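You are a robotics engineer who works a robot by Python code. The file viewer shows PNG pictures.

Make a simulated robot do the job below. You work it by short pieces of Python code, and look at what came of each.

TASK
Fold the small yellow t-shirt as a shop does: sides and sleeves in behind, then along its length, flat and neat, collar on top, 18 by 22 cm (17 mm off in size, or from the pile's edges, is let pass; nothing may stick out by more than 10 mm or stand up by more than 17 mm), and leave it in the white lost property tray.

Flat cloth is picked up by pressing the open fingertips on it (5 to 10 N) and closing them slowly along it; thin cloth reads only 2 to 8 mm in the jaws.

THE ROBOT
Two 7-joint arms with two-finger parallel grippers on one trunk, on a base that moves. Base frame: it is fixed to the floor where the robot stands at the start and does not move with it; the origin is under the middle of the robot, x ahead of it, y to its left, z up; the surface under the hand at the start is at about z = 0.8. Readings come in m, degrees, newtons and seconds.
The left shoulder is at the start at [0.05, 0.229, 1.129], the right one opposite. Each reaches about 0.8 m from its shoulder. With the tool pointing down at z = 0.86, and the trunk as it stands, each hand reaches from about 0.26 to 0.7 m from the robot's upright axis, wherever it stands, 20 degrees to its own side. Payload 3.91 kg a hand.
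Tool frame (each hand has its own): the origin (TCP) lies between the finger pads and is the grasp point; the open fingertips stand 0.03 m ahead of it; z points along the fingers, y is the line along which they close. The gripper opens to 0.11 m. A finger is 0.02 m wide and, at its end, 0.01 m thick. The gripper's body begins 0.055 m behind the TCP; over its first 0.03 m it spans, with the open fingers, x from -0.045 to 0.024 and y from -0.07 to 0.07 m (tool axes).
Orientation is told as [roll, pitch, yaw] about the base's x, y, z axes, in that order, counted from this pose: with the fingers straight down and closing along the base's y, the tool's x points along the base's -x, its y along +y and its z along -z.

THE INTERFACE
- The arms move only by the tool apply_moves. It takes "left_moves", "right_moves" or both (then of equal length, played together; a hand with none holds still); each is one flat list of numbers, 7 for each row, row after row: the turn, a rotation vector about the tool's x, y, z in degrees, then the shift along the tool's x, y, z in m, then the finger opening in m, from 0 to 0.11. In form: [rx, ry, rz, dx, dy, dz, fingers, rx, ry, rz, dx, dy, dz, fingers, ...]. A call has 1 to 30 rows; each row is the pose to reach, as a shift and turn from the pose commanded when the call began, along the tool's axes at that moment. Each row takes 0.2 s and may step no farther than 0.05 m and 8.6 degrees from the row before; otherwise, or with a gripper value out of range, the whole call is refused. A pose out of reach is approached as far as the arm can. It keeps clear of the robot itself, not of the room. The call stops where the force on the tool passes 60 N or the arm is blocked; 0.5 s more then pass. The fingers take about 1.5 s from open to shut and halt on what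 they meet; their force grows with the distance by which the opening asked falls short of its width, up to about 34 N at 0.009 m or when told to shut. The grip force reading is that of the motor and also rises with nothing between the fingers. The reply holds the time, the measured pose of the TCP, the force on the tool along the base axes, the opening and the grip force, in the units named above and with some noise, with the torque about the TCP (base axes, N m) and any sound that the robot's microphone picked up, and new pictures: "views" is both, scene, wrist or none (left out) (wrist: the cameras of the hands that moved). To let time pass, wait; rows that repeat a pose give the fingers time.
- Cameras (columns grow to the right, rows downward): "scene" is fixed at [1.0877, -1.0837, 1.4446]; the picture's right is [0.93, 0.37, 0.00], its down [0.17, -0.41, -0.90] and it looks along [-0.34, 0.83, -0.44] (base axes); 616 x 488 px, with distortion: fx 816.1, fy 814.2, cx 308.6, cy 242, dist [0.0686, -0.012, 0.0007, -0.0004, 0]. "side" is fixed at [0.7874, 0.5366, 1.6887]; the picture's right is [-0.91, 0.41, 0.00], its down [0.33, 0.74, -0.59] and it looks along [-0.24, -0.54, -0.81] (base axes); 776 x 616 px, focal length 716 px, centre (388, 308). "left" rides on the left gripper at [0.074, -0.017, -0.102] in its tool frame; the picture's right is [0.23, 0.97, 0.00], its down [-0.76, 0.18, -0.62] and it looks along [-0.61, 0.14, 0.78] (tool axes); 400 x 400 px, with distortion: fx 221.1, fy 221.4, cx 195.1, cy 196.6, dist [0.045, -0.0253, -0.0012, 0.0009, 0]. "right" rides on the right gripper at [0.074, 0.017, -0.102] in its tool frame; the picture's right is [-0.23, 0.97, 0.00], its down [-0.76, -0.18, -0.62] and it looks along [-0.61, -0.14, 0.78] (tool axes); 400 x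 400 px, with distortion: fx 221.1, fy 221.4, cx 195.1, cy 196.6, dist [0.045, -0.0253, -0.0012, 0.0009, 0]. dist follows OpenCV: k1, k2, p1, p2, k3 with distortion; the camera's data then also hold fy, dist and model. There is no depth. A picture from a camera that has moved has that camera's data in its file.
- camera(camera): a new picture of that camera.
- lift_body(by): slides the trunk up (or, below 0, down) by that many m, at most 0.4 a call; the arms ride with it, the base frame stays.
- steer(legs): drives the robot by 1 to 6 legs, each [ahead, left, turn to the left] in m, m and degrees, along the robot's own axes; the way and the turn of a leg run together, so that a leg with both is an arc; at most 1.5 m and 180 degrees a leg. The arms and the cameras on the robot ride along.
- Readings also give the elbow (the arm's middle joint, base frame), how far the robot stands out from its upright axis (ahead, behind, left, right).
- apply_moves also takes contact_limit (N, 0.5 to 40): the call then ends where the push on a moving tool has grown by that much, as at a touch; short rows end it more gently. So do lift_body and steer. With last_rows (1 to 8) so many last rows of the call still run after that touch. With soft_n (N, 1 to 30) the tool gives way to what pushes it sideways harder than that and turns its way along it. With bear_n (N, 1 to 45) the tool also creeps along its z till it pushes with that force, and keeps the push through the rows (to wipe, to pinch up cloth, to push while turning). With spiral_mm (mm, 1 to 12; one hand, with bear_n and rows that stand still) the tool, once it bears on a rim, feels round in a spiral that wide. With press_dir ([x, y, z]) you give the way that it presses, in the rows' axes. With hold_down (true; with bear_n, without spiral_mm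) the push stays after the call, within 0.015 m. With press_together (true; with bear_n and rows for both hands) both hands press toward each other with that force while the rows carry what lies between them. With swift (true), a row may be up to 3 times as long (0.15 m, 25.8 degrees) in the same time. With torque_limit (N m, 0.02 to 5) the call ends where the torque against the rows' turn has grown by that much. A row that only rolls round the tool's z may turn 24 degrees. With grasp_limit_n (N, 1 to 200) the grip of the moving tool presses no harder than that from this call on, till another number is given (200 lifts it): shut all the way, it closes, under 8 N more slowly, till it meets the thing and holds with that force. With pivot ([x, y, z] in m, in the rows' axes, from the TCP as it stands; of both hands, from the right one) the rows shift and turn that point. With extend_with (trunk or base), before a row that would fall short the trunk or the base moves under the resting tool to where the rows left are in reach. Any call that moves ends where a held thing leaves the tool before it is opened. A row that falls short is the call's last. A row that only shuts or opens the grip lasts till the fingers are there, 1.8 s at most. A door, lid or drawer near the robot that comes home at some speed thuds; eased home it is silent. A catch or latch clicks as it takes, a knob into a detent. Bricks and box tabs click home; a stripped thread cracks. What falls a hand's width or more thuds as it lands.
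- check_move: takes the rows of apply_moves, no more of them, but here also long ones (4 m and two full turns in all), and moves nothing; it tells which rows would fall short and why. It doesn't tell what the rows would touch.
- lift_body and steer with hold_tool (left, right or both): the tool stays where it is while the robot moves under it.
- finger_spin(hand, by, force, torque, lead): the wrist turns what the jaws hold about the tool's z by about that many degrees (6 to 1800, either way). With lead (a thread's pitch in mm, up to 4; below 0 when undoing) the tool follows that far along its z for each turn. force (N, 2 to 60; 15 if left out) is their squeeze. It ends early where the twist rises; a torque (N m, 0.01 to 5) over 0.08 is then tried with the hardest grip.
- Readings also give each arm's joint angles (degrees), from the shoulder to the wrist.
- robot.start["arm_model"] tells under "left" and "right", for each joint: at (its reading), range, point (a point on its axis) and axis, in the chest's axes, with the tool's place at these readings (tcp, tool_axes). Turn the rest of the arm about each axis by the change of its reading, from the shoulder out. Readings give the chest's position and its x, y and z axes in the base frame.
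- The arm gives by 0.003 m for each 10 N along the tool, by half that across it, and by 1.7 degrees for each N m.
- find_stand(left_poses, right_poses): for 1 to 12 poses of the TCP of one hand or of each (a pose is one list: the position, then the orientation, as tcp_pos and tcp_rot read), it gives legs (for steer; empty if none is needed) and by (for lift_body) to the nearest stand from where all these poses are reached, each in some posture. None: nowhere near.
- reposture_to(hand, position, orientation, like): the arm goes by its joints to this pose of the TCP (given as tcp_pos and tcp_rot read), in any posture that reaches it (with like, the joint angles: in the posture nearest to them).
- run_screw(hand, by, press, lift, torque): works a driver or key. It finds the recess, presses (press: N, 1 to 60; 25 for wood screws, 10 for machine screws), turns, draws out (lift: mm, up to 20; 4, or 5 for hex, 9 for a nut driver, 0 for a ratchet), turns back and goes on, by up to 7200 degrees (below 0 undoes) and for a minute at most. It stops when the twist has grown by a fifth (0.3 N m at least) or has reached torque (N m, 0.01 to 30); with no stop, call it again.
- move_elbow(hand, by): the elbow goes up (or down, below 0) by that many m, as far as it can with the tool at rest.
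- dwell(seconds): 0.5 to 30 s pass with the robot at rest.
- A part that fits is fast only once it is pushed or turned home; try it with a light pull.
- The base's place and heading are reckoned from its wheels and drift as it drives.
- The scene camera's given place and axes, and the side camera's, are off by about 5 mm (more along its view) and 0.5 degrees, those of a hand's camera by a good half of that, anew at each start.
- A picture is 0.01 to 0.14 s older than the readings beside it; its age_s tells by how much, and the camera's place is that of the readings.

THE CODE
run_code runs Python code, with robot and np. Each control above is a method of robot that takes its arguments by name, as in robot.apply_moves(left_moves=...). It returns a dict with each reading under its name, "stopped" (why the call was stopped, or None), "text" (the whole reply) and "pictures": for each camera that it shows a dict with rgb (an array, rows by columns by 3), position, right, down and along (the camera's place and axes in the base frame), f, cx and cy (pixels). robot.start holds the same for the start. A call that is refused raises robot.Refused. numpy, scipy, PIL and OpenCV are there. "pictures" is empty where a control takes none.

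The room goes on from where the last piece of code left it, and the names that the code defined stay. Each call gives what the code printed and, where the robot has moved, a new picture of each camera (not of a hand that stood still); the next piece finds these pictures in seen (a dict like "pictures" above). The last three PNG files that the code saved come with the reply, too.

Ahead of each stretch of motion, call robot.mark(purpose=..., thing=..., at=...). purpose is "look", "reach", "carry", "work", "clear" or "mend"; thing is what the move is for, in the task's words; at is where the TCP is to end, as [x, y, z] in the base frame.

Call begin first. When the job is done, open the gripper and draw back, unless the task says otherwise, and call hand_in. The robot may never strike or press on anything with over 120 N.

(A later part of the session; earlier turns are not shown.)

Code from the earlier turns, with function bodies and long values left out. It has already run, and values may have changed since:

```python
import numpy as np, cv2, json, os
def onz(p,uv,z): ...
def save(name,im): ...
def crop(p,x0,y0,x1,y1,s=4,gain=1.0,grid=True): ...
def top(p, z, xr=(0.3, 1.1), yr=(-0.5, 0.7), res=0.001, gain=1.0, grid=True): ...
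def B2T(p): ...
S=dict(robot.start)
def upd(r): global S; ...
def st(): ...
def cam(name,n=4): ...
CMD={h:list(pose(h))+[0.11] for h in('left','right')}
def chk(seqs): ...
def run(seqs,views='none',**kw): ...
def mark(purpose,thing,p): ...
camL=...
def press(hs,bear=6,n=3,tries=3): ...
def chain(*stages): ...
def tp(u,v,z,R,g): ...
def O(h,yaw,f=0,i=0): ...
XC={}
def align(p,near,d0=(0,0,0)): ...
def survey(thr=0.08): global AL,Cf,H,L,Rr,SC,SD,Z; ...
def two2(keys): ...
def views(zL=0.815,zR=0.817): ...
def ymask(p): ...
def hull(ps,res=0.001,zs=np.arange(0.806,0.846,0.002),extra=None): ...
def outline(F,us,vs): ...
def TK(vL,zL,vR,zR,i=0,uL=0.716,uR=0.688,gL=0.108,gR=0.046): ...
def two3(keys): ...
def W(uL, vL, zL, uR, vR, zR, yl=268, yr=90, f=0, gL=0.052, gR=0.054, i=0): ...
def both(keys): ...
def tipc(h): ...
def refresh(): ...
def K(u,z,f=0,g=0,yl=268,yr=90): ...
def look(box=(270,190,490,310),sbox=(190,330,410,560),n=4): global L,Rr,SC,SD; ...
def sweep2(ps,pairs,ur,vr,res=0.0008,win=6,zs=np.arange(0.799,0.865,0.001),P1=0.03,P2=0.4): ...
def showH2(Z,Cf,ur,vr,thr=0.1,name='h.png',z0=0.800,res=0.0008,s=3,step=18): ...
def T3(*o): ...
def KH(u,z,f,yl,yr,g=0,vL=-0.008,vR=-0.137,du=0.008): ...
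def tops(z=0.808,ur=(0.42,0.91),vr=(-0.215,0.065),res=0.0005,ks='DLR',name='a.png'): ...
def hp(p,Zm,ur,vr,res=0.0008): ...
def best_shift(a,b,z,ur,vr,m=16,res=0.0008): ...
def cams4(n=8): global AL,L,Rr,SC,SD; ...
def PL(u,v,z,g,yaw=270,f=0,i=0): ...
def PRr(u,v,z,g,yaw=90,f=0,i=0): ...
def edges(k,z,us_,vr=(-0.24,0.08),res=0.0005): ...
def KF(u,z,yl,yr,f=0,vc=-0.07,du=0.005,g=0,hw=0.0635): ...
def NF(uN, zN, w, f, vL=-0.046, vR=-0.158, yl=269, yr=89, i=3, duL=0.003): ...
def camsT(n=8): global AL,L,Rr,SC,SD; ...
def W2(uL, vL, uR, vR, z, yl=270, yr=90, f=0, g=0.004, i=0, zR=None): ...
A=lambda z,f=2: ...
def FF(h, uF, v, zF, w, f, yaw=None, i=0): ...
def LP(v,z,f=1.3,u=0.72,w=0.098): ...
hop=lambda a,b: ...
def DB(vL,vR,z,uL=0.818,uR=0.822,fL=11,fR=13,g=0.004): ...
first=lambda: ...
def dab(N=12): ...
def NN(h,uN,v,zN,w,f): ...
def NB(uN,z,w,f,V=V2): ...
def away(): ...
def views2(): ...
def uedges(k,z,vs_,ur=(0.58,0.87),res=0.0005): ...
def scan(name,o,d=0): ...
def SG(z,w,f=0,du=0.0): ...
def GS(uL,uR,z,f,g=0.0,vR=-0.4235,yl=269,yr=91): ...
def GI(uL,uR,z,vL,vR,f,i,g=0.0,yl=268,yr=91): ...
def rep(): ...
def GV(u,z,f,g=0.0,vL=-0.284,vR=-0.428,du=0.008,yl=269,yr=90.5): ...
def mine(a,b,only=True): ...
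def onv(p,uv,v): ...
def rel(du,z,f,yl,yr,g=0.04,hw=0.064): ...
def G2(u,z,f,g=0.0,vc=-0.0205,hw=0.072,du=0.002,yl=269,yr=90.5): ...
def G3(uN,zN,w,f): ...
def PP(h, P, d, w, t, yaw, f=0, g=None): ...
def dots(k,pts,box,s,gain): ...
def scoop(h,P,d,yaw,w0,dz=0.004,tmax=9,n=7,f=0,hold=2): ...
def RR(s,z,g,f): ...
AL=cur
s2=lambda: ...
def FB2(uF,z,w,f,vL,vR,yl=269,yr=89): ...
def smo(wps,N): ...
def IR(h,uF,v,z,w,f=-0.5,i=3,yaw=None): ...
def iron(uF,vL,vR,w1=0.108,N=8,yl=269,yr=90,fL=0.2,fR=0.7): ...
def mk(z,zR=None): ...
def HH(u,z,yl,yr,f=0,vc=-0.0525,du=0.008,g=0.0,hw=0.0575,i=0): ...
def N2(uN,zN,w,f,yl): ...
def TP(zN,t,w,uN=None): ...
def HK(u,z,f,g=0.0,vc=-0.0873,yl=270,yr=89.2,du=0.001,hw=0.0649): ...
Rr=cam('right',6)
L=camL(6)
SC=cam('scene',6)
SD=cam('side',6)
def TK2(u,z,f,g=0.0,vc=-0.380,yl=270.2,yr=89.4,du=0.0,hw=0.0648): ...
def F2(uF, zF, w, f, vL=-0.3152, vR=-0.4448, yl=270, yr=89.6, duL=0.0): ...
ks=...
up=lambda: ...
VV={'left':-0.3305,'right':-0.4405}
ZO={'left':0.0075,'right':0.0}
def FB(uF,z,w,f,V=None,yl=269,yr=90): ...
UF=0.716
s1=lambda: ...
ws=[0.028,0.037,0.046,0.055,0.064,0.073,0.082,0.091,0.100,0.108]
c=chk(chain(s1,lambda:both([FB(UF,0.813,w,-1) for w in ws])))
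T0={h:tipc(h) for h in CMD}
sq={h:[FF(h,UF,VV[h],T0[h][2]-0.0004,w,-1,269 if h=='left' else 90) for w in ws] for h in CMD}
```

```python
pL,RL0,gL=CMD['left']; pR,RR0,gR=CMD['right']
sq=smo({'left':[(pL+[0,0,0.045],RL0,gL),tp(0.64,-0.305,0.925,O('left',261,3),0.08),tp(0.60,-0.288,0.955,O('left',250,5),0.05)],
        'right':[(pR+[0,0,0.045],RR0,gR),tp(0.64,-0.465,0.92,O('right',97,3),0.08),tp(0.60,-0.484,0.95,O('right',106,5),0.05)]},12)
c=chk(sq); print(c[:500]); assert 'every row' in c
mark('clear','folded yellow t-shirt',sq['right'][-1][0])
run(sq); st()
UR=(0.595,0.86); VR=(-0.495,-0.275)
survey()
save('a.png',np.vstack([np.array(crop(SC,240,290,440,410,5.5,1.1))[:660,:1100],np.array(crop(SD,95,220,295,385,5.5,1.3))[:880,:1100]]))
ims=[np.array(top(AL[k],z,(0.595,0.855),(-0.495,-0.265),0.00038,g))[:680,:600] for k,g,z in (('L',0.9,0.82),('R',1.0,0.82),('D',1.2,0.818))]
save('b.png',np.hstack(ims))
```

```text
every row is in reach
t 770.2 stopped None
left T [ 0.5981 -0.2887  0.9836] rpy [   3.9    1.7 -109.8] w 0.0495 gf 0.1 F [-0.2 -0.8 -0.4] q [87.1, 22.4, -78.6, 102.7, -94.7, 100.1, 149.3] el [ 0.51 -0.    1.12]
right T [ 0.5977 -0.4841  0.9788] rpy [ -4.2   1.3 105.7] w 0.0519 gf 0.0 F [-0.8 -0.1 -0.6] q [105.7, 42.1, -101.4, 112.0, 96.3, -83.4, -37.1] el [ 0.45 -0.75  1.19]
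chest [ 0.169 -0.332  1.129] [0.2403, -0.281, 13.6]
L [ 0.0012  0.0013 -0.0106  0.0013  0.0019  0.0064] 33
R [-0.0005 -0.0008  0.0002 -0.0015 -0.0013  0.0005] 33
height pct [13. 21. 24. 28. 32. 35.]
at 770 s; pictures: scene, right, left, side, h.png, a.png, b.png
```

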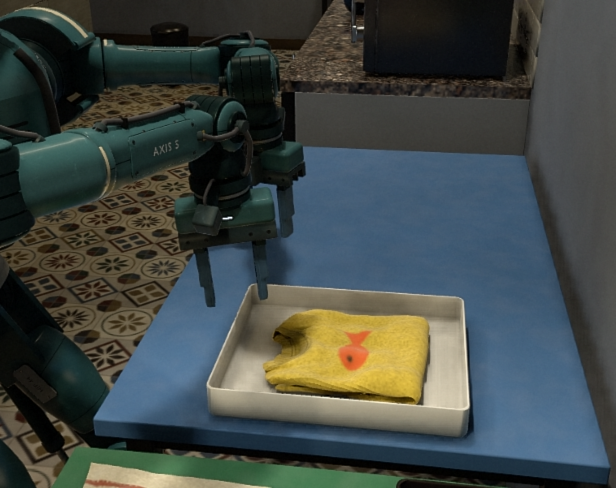

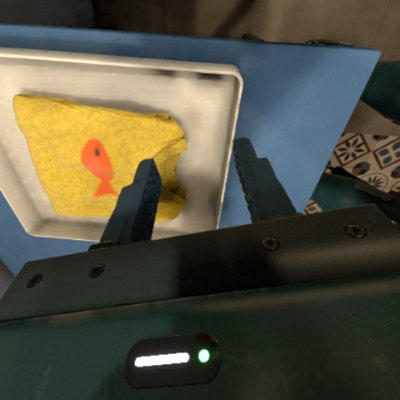

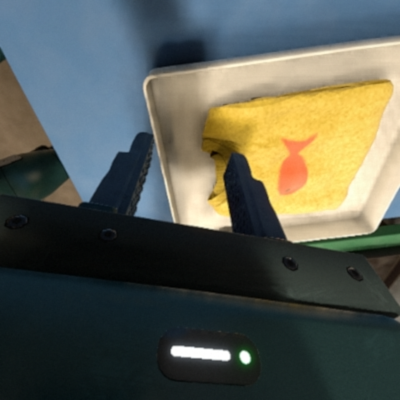

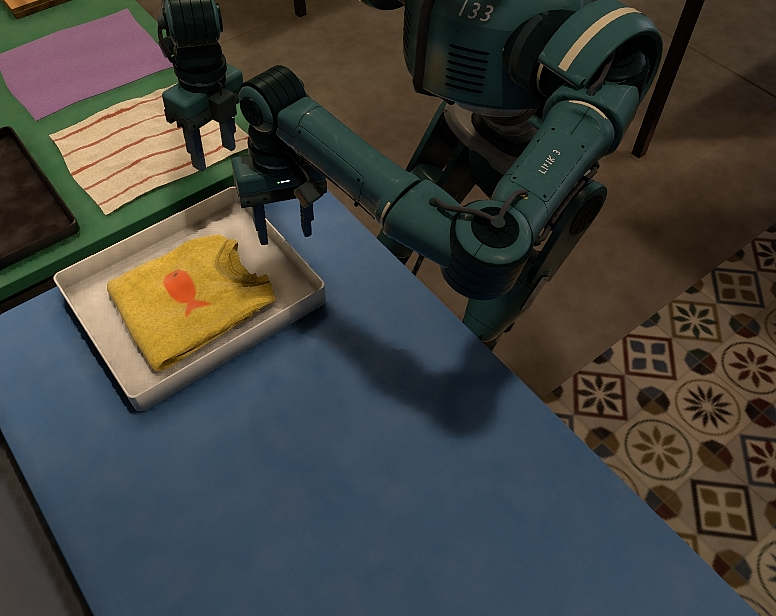

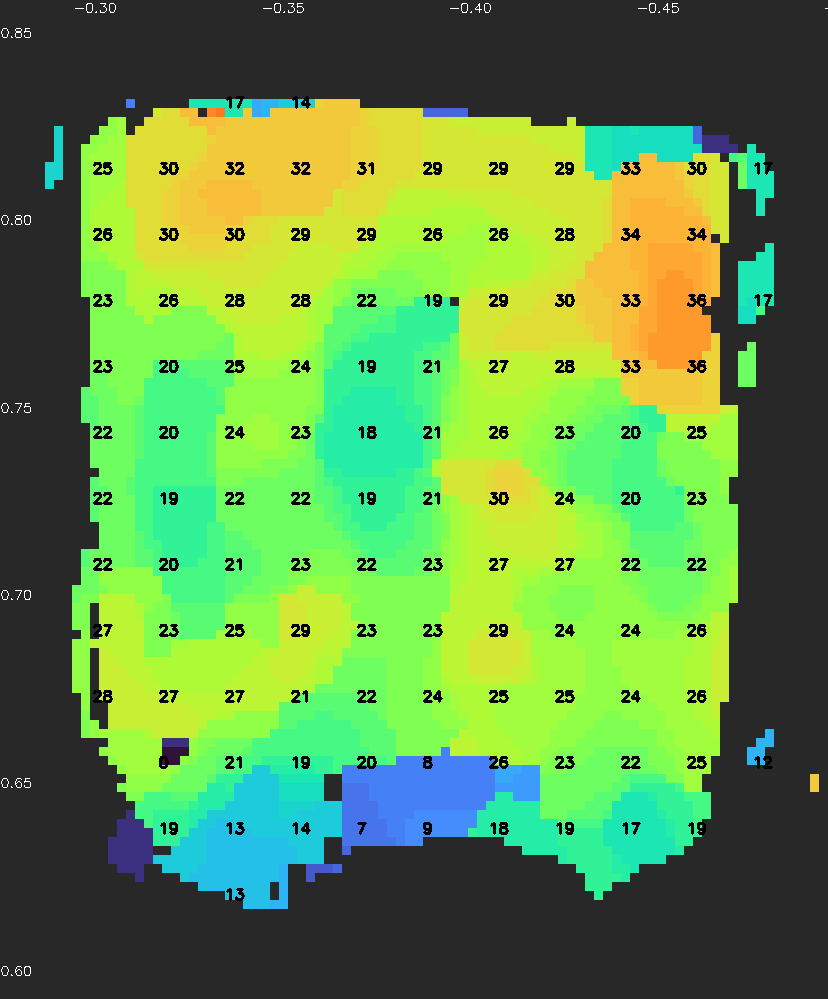

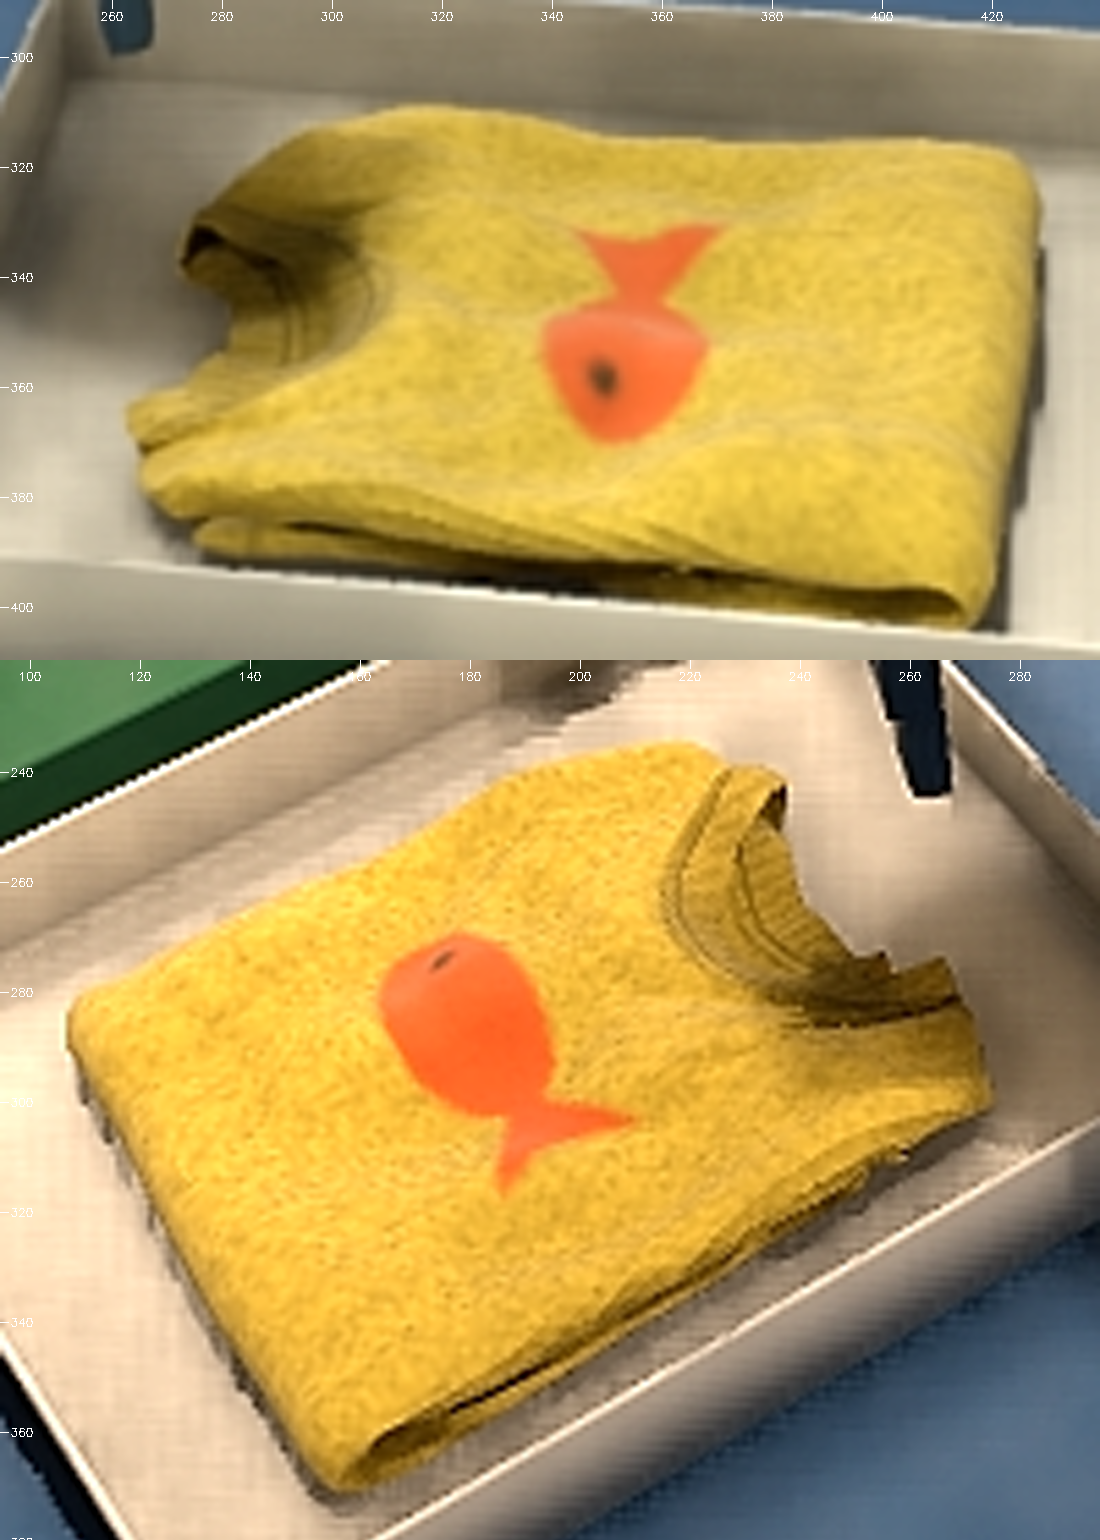

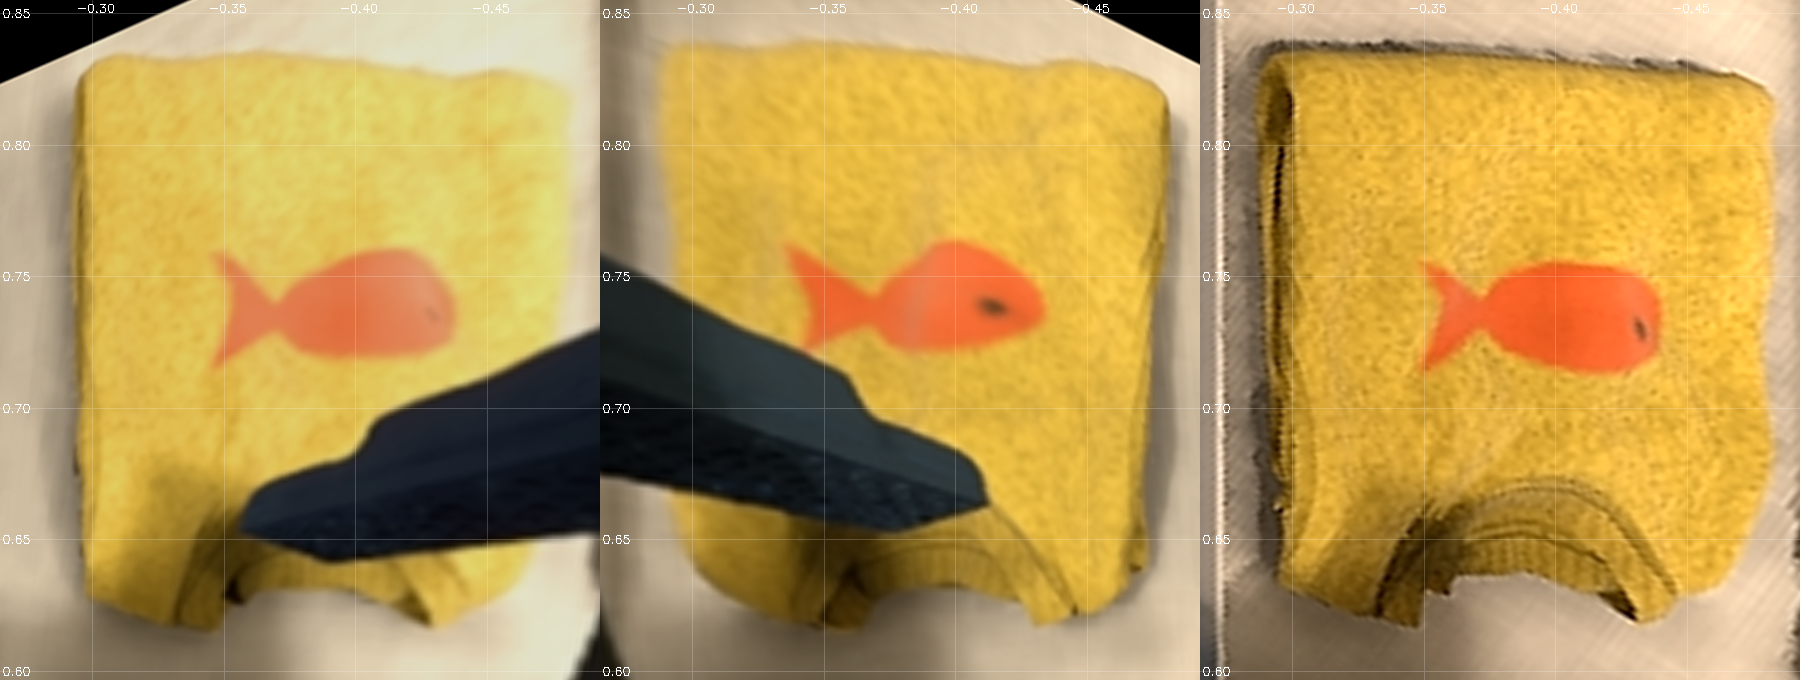

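```python
def ufold(v): return np.interp(v,[-0.47,-0.44,-0.41,-0.365,-0.30],[0.819,0.822,0.824,0.828,0.828])
def DB(vL,vR,z,du=0.0,fL=12,fR=13,g=0.004): return PL(ufold(vL)+du,vL,z+0.002,g,270,fL),PRr(ufold(vR)+du,vR,z,g,90,fR)
lanes=[(-0.305,-0.412),(-0.335,-0.441),(-0.364,-0.468)]
first=lambda: smo(both([(tp(0.70,-0.297,0.93,O('left',260,8),0.025),tp(0.70,-0.452,0.922,O('right',98,9),0.025)),DB(*lanes[0],0.878,-0.02),DB(*lanes[0],0.848),DB(*lanes[0],0.816)]),15)
hop=lambda a,b: smo(both([DB(*a,0.838),DB((a[0]+b[0])/2,(a[1]+b[1])/2,0.846),DB(*b,0.838),DB(*b,0.816)]),8)
full=lambda: chain(first,lambda:hop(lanes[0],lanes[1]),lambda:hop(lanes[1],lanes[2]),lambda:both([DB(*lanes[2],0.809)]))
c=chk(full()); print(c[:900])
for l in lanes: print(l,chk(both([DB(*l,0.809)]))[:300])
```

```text
left hand would fall short: row 19, 20, 21, 22, 23, 24, 25, 26, 27, 28, 29, 30 (row 19: the arm is stretched; short by 0.012 m and 0.0 degrees; no clear posture reaches the last pose from here; it does with the base 0.1 m ahead and 0.0 to the left; it does with the tool turned by [7.0, -29.0, 0.0] degrees about the base axes; with extend_with the robot looks for a place from which the rows are in reach)
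(-0.305, -0.412) every row is in reach
(-0.335, -0.441) left hand would fall short: row 1 (row 1: the arm is stretched; short by 0.011 m and 1.0 degrees; the last pose is in reach with the trunk moved by -0.1 m; with extend_with the robot looks for a place from which the rows are in reach)
(-0.364, -0.468) left hand would fall short: row 1 (row 1: the arm is stretched; short by 0.026 m and 2.0 degrees; no clear posture reaches the last pose from here; it does with the base 0.1 m ahead and 0.0 to the left; it does with the tool turned by [7.0, -29.0, 0.0] degrees about the base axes; with extend_with t
at 770 s; pictures: scene, side
```

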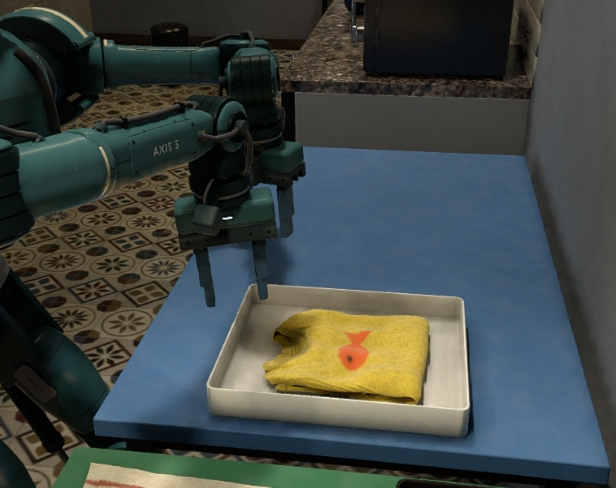

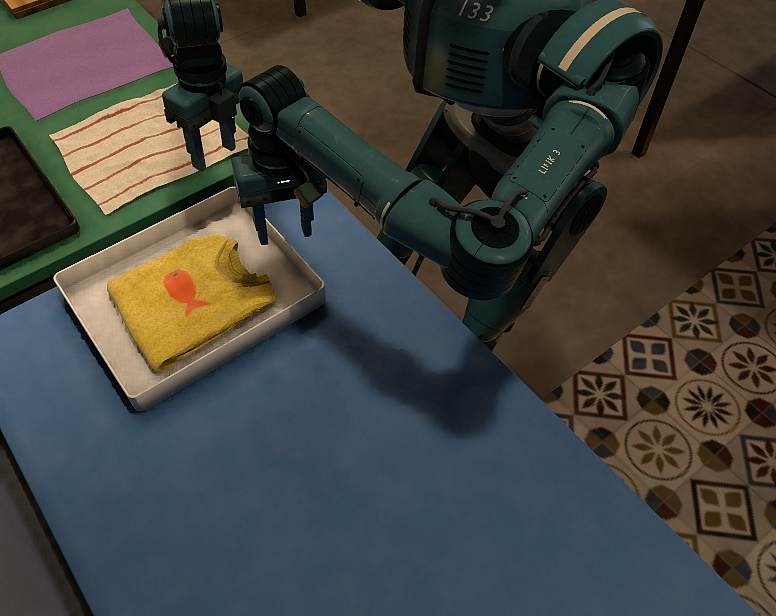

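```python
print(onz(AL['D'],np.array([[285.,152.],[303.,165.]]),0.80).round(3))
print({k:S[k] for k in S if 'stands' in k or 'out' in k or 'extent' in k})
mark('reach','fold of the yellow t-shirt',CMD['right'][0]+[0.022,-0.05,0])
r=upd(robot.steer(legs=[[0.022,-0.05,0]])); print(r['stopped']); refresh(); st()
Rr=cam('right',6); L=camL(6)
for k,p in (('L',L),('R',Rr)):
    try: q,x,n=align(p,True,XC[k][:3]); print(k,x.round(4),n)
    except Exception as e: print(k,e)
for fL,fR in ((3,3),(5,5),(7,7),(9,9)):
    print(fL,[chk(both([DB(*l,0.809,0,fL,fR)]))[:90] for l in lanes])
```

```text
[[ 0.433 -0.582  0.8  ]
 [ 0.426 -0.534  0.8  ]]
{'stands out': [0.49, 0.3, 0.39, 0.49], "left joints allow a turn about the tool's z of": [320.0, -20.0], "right joints allow a turn about the tool's z of": [210.0, -130.0]}
stopped in leg 1: the robot was blocked (the scanner: something stands in the base's way); the commanded pose is now the measured one
t 773.1 stopped stopped in leg 1: the robot was blocked (the scanner: something stands in the base's way); the commanded pose is now the measured one
left T [ 0.6055 -0.3056  0.9834] rpy [   3.9    1.7 -109.8] w 0.0495 gf 0.1 F [-0.2 -0.7 -0.4] q [87.0, 22.5, -78.6, 102.7, -94.7, 100.1, 149.3] el [ 0.52 -0.02  1.12]
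right T [ 0.6052 -0.5011  0.9784] rpy [ -4.2   1.2 105.7] w 0.0519 gf 0.1 F [-0.8 -0.2 -0.5] q [105.6, 42.1, -101.5, 112.0, 96.3, -83.4, -37.1] el [ 0.46 -0.77  1.19]
chest [ 0.176 -0.349  1.129] [0.2553, -0.2977, 13.9]
L [-0.0001  0.0015 -0.0091  0.0036 -0.0004  0.0111] 28
R [-0.0008 -0.0003  0.0009 -0.0021 -0.0009 -0.0004] 32
3 ['left hand would fall short: row 1 (row 1: the arm is stretched; short by 0.017 m and 1.0 d', 'left hand would fall short: row 1 (row 1: the arm is stretched; short by 0.028 m and 2.0 d', 'left hand would fall short: row 1 (row 1: the arm is stretched; short by 0.038 m and 3.0 d']
5 ['left hand would fall short: row 1 (row 1: joint 4 at its end (1 is at the shoulder); short', 'left hand would fall short: row 1 (row 1: joint 4 at its end (1 is at the shoulder); short', 'left hand would fall short: row 1 (row 1: joint 2, 4 at its end (1 is at the shoulder); sh']
7 ['every row is in reach', 'left hand would fall short: row 1 (row 1: joint 4 at its end (1 is at the shoulder); short', 'left hand would fall short: row 1 (row 1: the arm is stretched; short by 0.024 m and 2.0 d']
9 ['every row is in reach', 'left hand would fall short: row 1 (row 1: the arm is stretched; short by 0.005 m and 0.0 d', 'left hand would fall short: row 1 (row 1: the arm is stretched; short by 0.017 m and 1.0 d']
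at 773 s; pictures: scene, right, left, side
```

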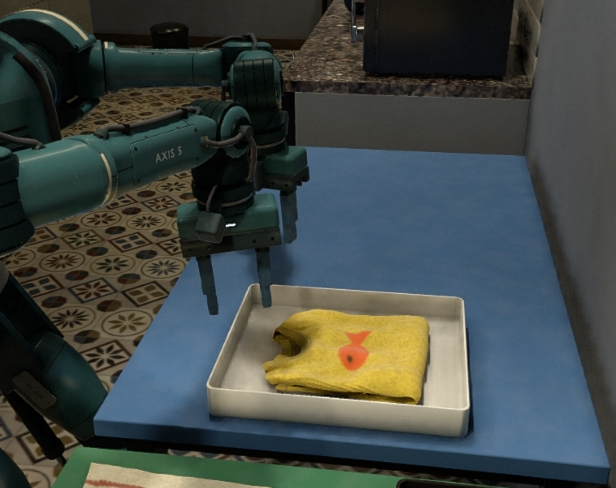

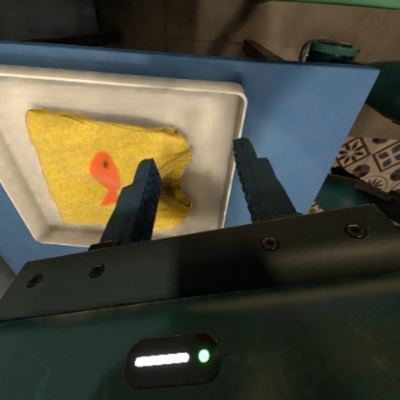

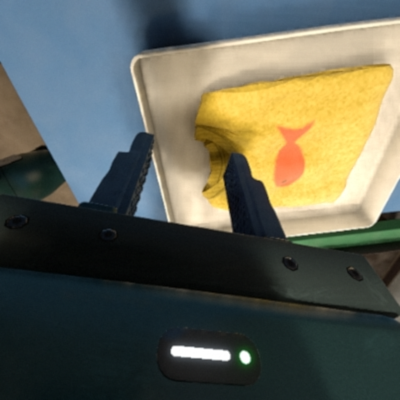

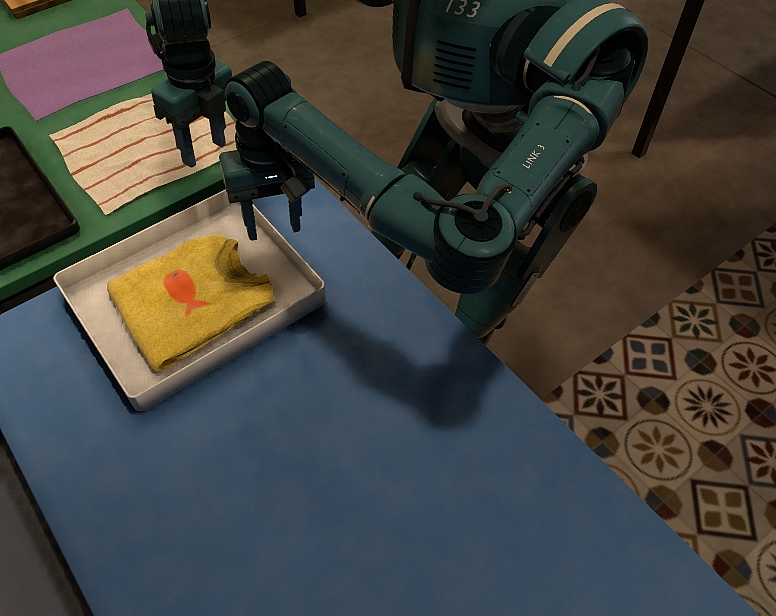

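```python
for l in lanes:
    for h,j in (('left',0),('right',1)):
        for f in range(2,22,2):
            c=chk({h:[DB(*l,0.809,0,f,f)[j]]})
            if 'every row' in c: print(h,l[j],f); break
print(S['text'][-600:] if 'text' in S else '')
```

```text
left -0.305 8
right -0.412 4
left -0.335 10
right -0.441 2
left -0.364 14
right -0.468 2
-0.7, -0.4, -0.5]
right_torque: [0.06, -0.1, 0.01]
right_grip_width: 0.0519
right_grasp_force: 0.1
right_joint angles: [105.6, 42.1, -101.5, 112.0, 96.3, -83.4, -37.1]
right_elbow: [0.6323, -0.639, 1.191]
trunk travel left (down, up): [-0.349, 0.154]
robot x, y, heading: [0.2553, -0.2977, 13.9]
stands out: [0.49, 0.3, 0.39, 0.49]
chest position: [0.2546, -0.2969, 1.1291]
chest axes: [[0.9712, 0.2382, 0.0], [-0.2382, 0.9712, 0.0], [0.0, 0.0, 1.0]]
stops so far: 1
stopped in leg 1: the robot was blocked (the scanner: something stands in the base's way); the commanded pose is now the measured one
at 773 s; pictures: scene, side
```

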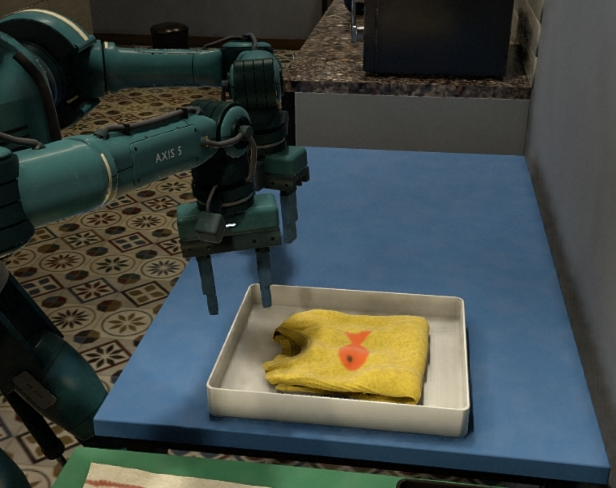

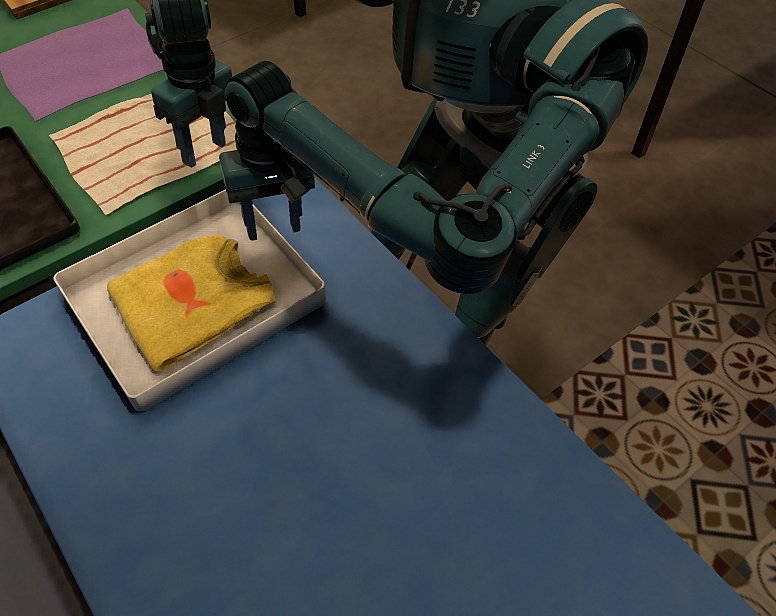

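```python
LN=[(-0.305,-0.412,10,6),(-0.335,-0.441,12,5),(-0.363,-0.468,16,5)]
def D3(l,z,du=0.0): return DB(l[0],l[1],z,du,l[2],l[3])
mid=lambda a,b: tuple((x+y)/2 for x,y in zip(a,b))
first=lambda: smo(both([(tp(0.705,-0.307,0.93,O('left',260,8),0.025),tp(0.705,-0.46,0.922,O('right',98,6),0.025)),D3(LN[0],0.878,-0.02),D3(LN[0],0.848),D3(LN[0],0.816)]),15)
hop=lambda a,b: smo(both([D3(a,0.838),D3(mid(a,b),0.846),D3(b,0.838),D3(b,0.816)]),8)
c=chk(chain(first,lambda:hop(LN[0],LN[1]),lambda:hop(LN[1],LN[2]),lambda:both([D3(LN[2],0.809)]))); print(c[:700]); assert 'every row' in c
mark('work','fold of the yellow t-shirt, press it flat',D3(LN[0],0.812)[1][0])
run(first()); dab(12)
C1=cam('scene',4); L1=camL(4); R1=cam('right',4)
mark('work','fold of the yellow t-shirt, press it flat',D3(LN[1],0.812)[1][0])
run(hop(LN[0],LN[1])); dab(12)
camsT(6)
save('a.png',np.vstack([crop(C1,250,290,460,415,5,1.15),crop(SC,250,290,460,415,5,1.15)]))
save('b.png',np.vstack([np.hstack([crop(L1,80,70,320,230,3.6,1.0),crop(R1,70,70,310,230,3.6,1.1)]),np.hstack([crop(L,80,70,320,230,3.6,1.0),crop(Rr,70,70,310,230,3.6,1.1)])]))
```

```text
every row is in reach
{'left': (array([ 0.8295, -0.309 ,  0.8188]), array([-2.2,  0.2, 11.4])), 'right': (array([ 0.8242, -0.412 ,  0.811 ]), array([-2.6, -0.9,  9.9]))}
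{'left': (array([ 0.8288, -0.3385,  0.8188]), array([-2.1,  0.6, 10.8])), 'right': (array([ 0.8226, -0.4404,  0.8114]), array([-2.4, -0. ,  9.8]))}
at 781 s; pictures: scene, right, left, side, a.png, b.png
```

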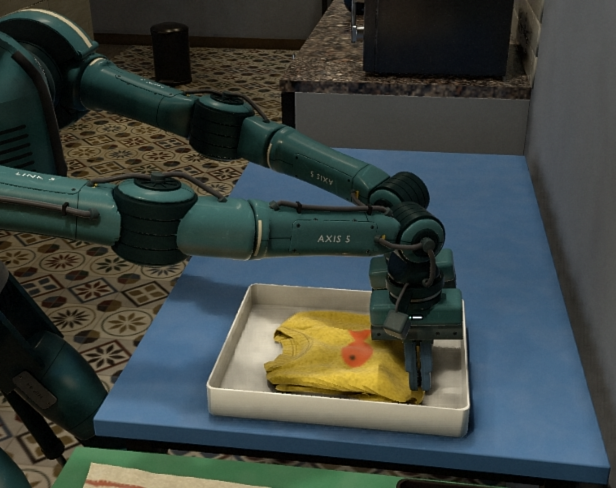

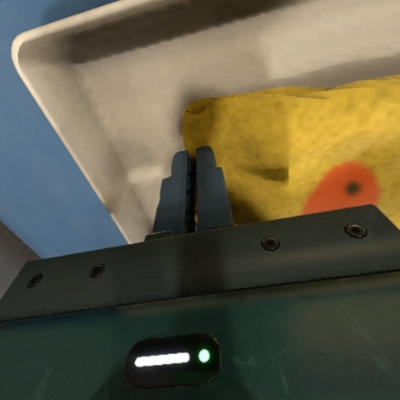

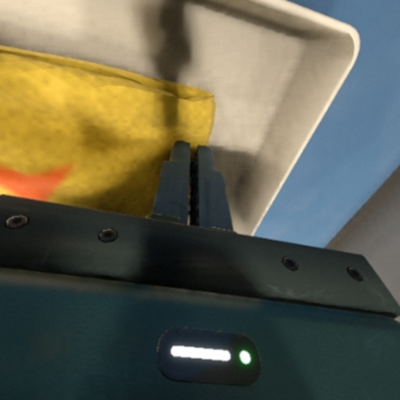

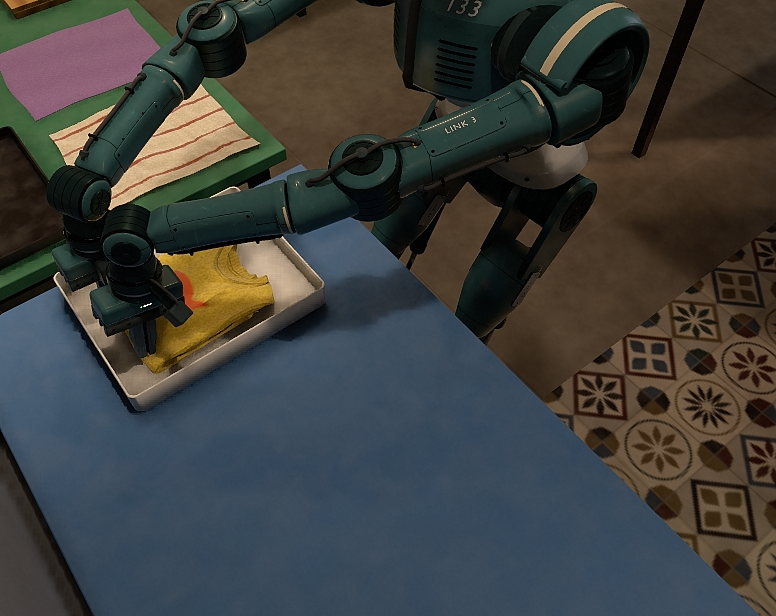

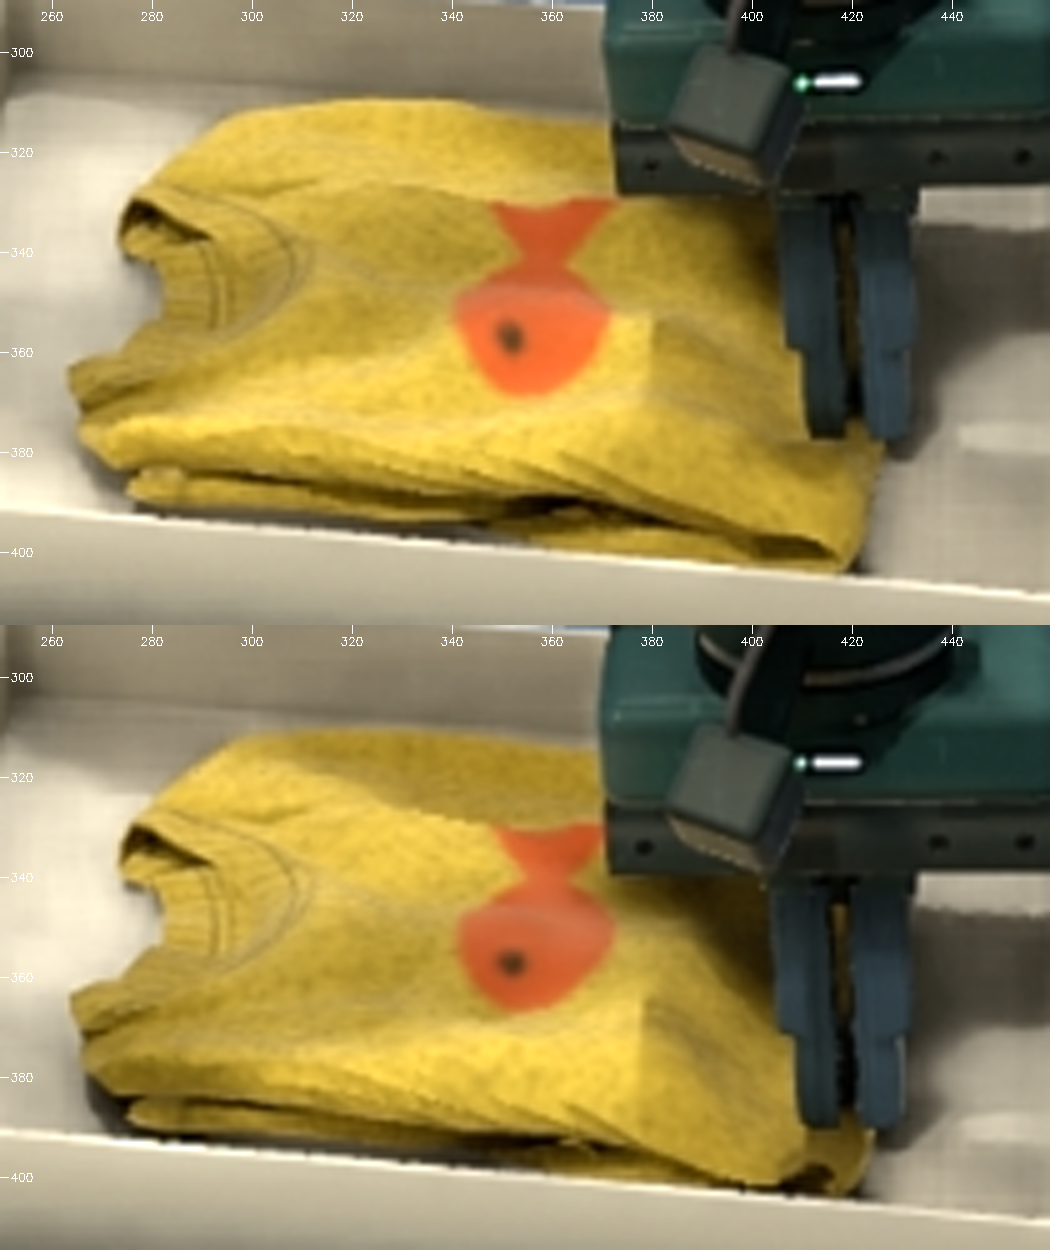

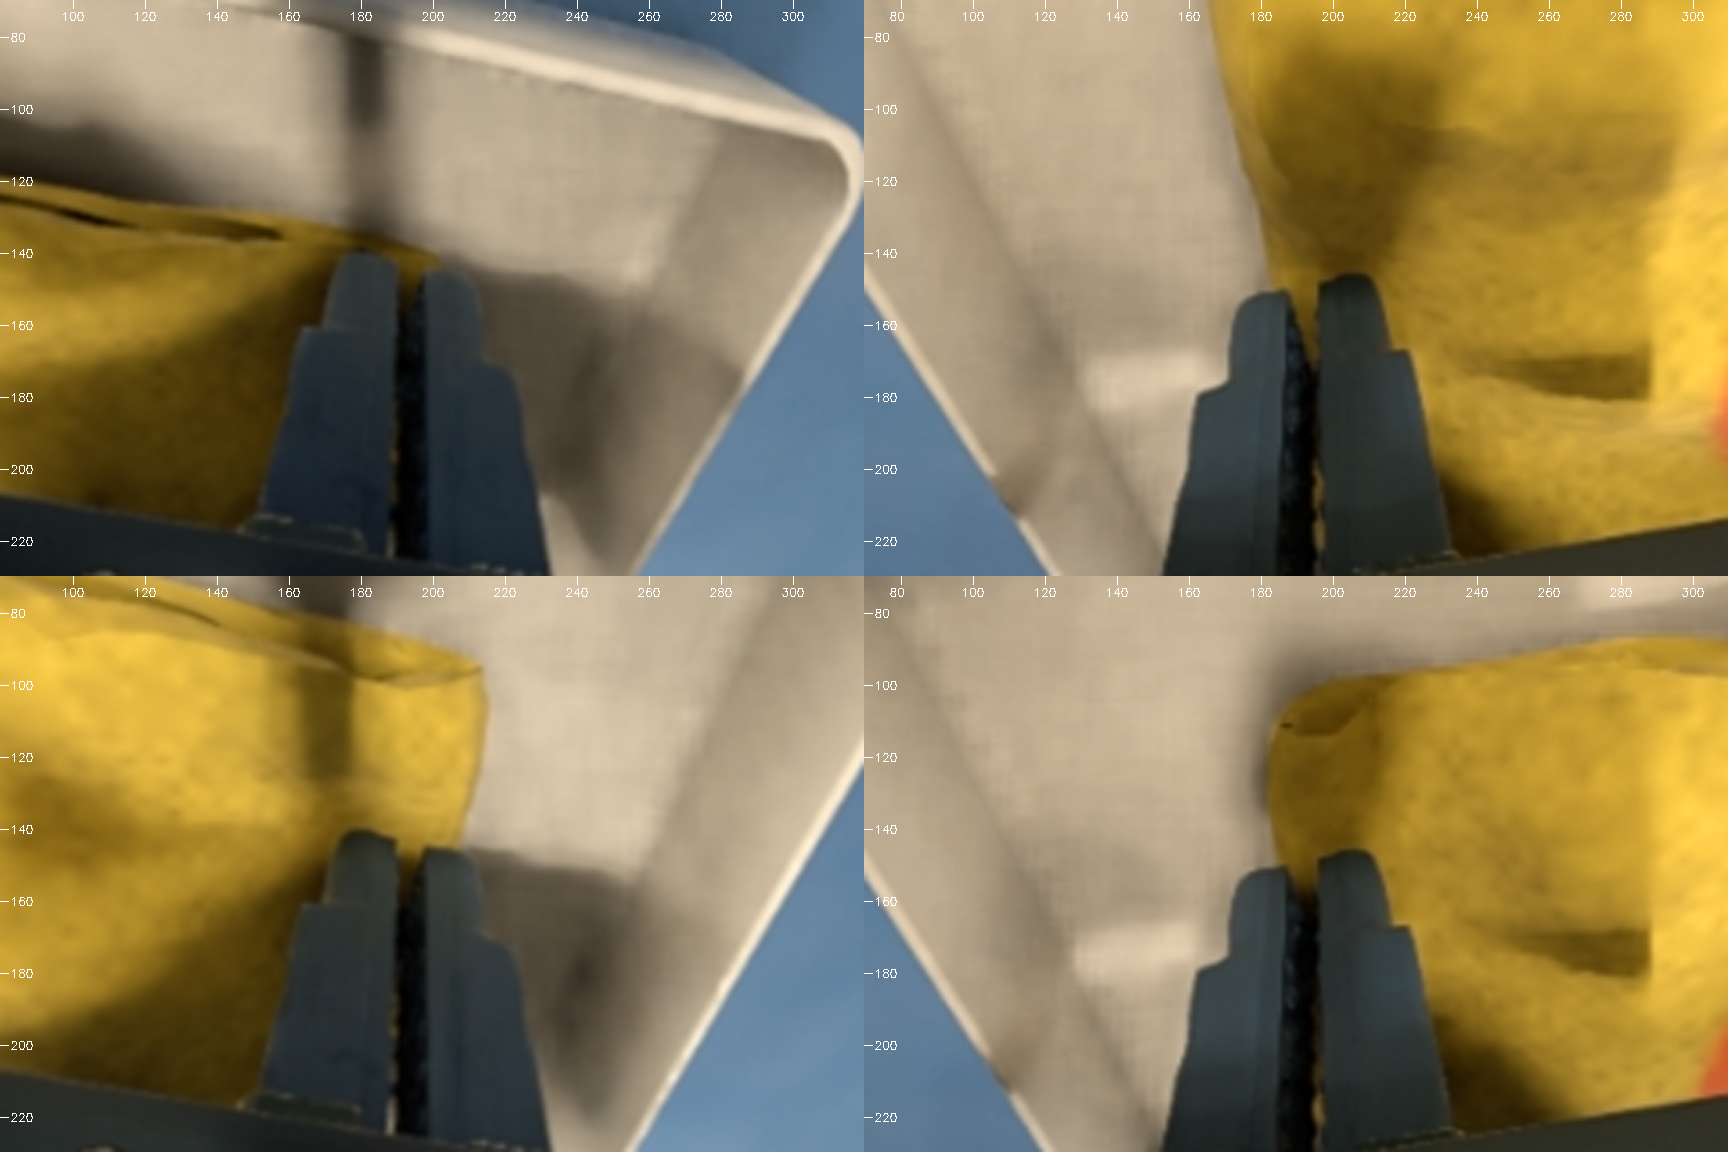

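```python
mark('work','fold of the yellow t-shirt, press it flat',D3(LN[2],0.812)[1][0])
run(hop(LN[1],LN[2])); dab(12)
C1=cam('scene',4)
def PT(uL,vL,uR,vR,z,g,fL=0,fR=0,yl=270,yr=90): return PL(uL,vL,z+0.002,g,yl,fL),PRr(uR,vR,z,g,yr,fR)
sq=smo(both([D3(LN[2],0.845),PT(0.79,-0.345,0.79,-0.46,0.875,0.025,7,3),PT(0.768,-0.338,0.768,-0.455,0.878,0.036,2,1)]),9)
c=chk(sq); print(c[:500]); assert 'every row' in c
mark('work','folded yellow t-shirt, pat it flat',sq['right'][-1][0])
run(sq); st(); camsT(8)
save('a.png',np.vstack([crop(C1,250,290,460,415,5,1.15),crop(SC,250,290,460,415,5,1.15)]))
save('b.png',np.hstack([crop(L,0,50,330,240,2.7,1.0),crop(Rr,70,50,400,240,2.7,1.1)]))
save('c.png',crop(SD,95,220,295,385,5.5,1.3))
```

```text
off left [ 0.0007  0.     -0.0041] 0.4
off right [ 0.0004 -0.0004 -0.0055] 0.5
{'left': (array([ 0.8297, -0.3667,  0.8179]), array([-2.2, -0.9, 10.7])), 'right': (array([ 0.8196, -0.4679,  0.8092]), array([-1.6, -0.7,  9.3]))}
every row is in reach
off left [ 0.0008  0.0004 -0.0064] 0.2
off right [-0.     -0.0002 -0.0072] 0.4
t 787.7 stopped None
left T [ 0.7677 -0.3411  0.9091] rpy [  1.8  -0.1 -90.1] w 0.0347 gf 0.0 F [-0.5 -0.4 -0.2] q [83.4, -0.7, -81.7, 44.6, -101.8, 89.7, 134.6] el [ 0.53 -0.14  1.1 ]
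right T [ 0.7675 -0.4552  0.9008] rpy [-1.2  0.2 89.7] w 0.0343 gf 0.1 F [-1.  -0.2 -0.7] q [88.1, 15.5, -94.4, 58.1, 90.1, -84.1, -47.0] el [ 0.53 -0.64  1.12]
chest [ 0.176 -0.349  1.13 ] [0.2553, -0.2977, 13.9]
at 788 s; pictures: scene, right, left, side, a.png, b.png, c.png
```

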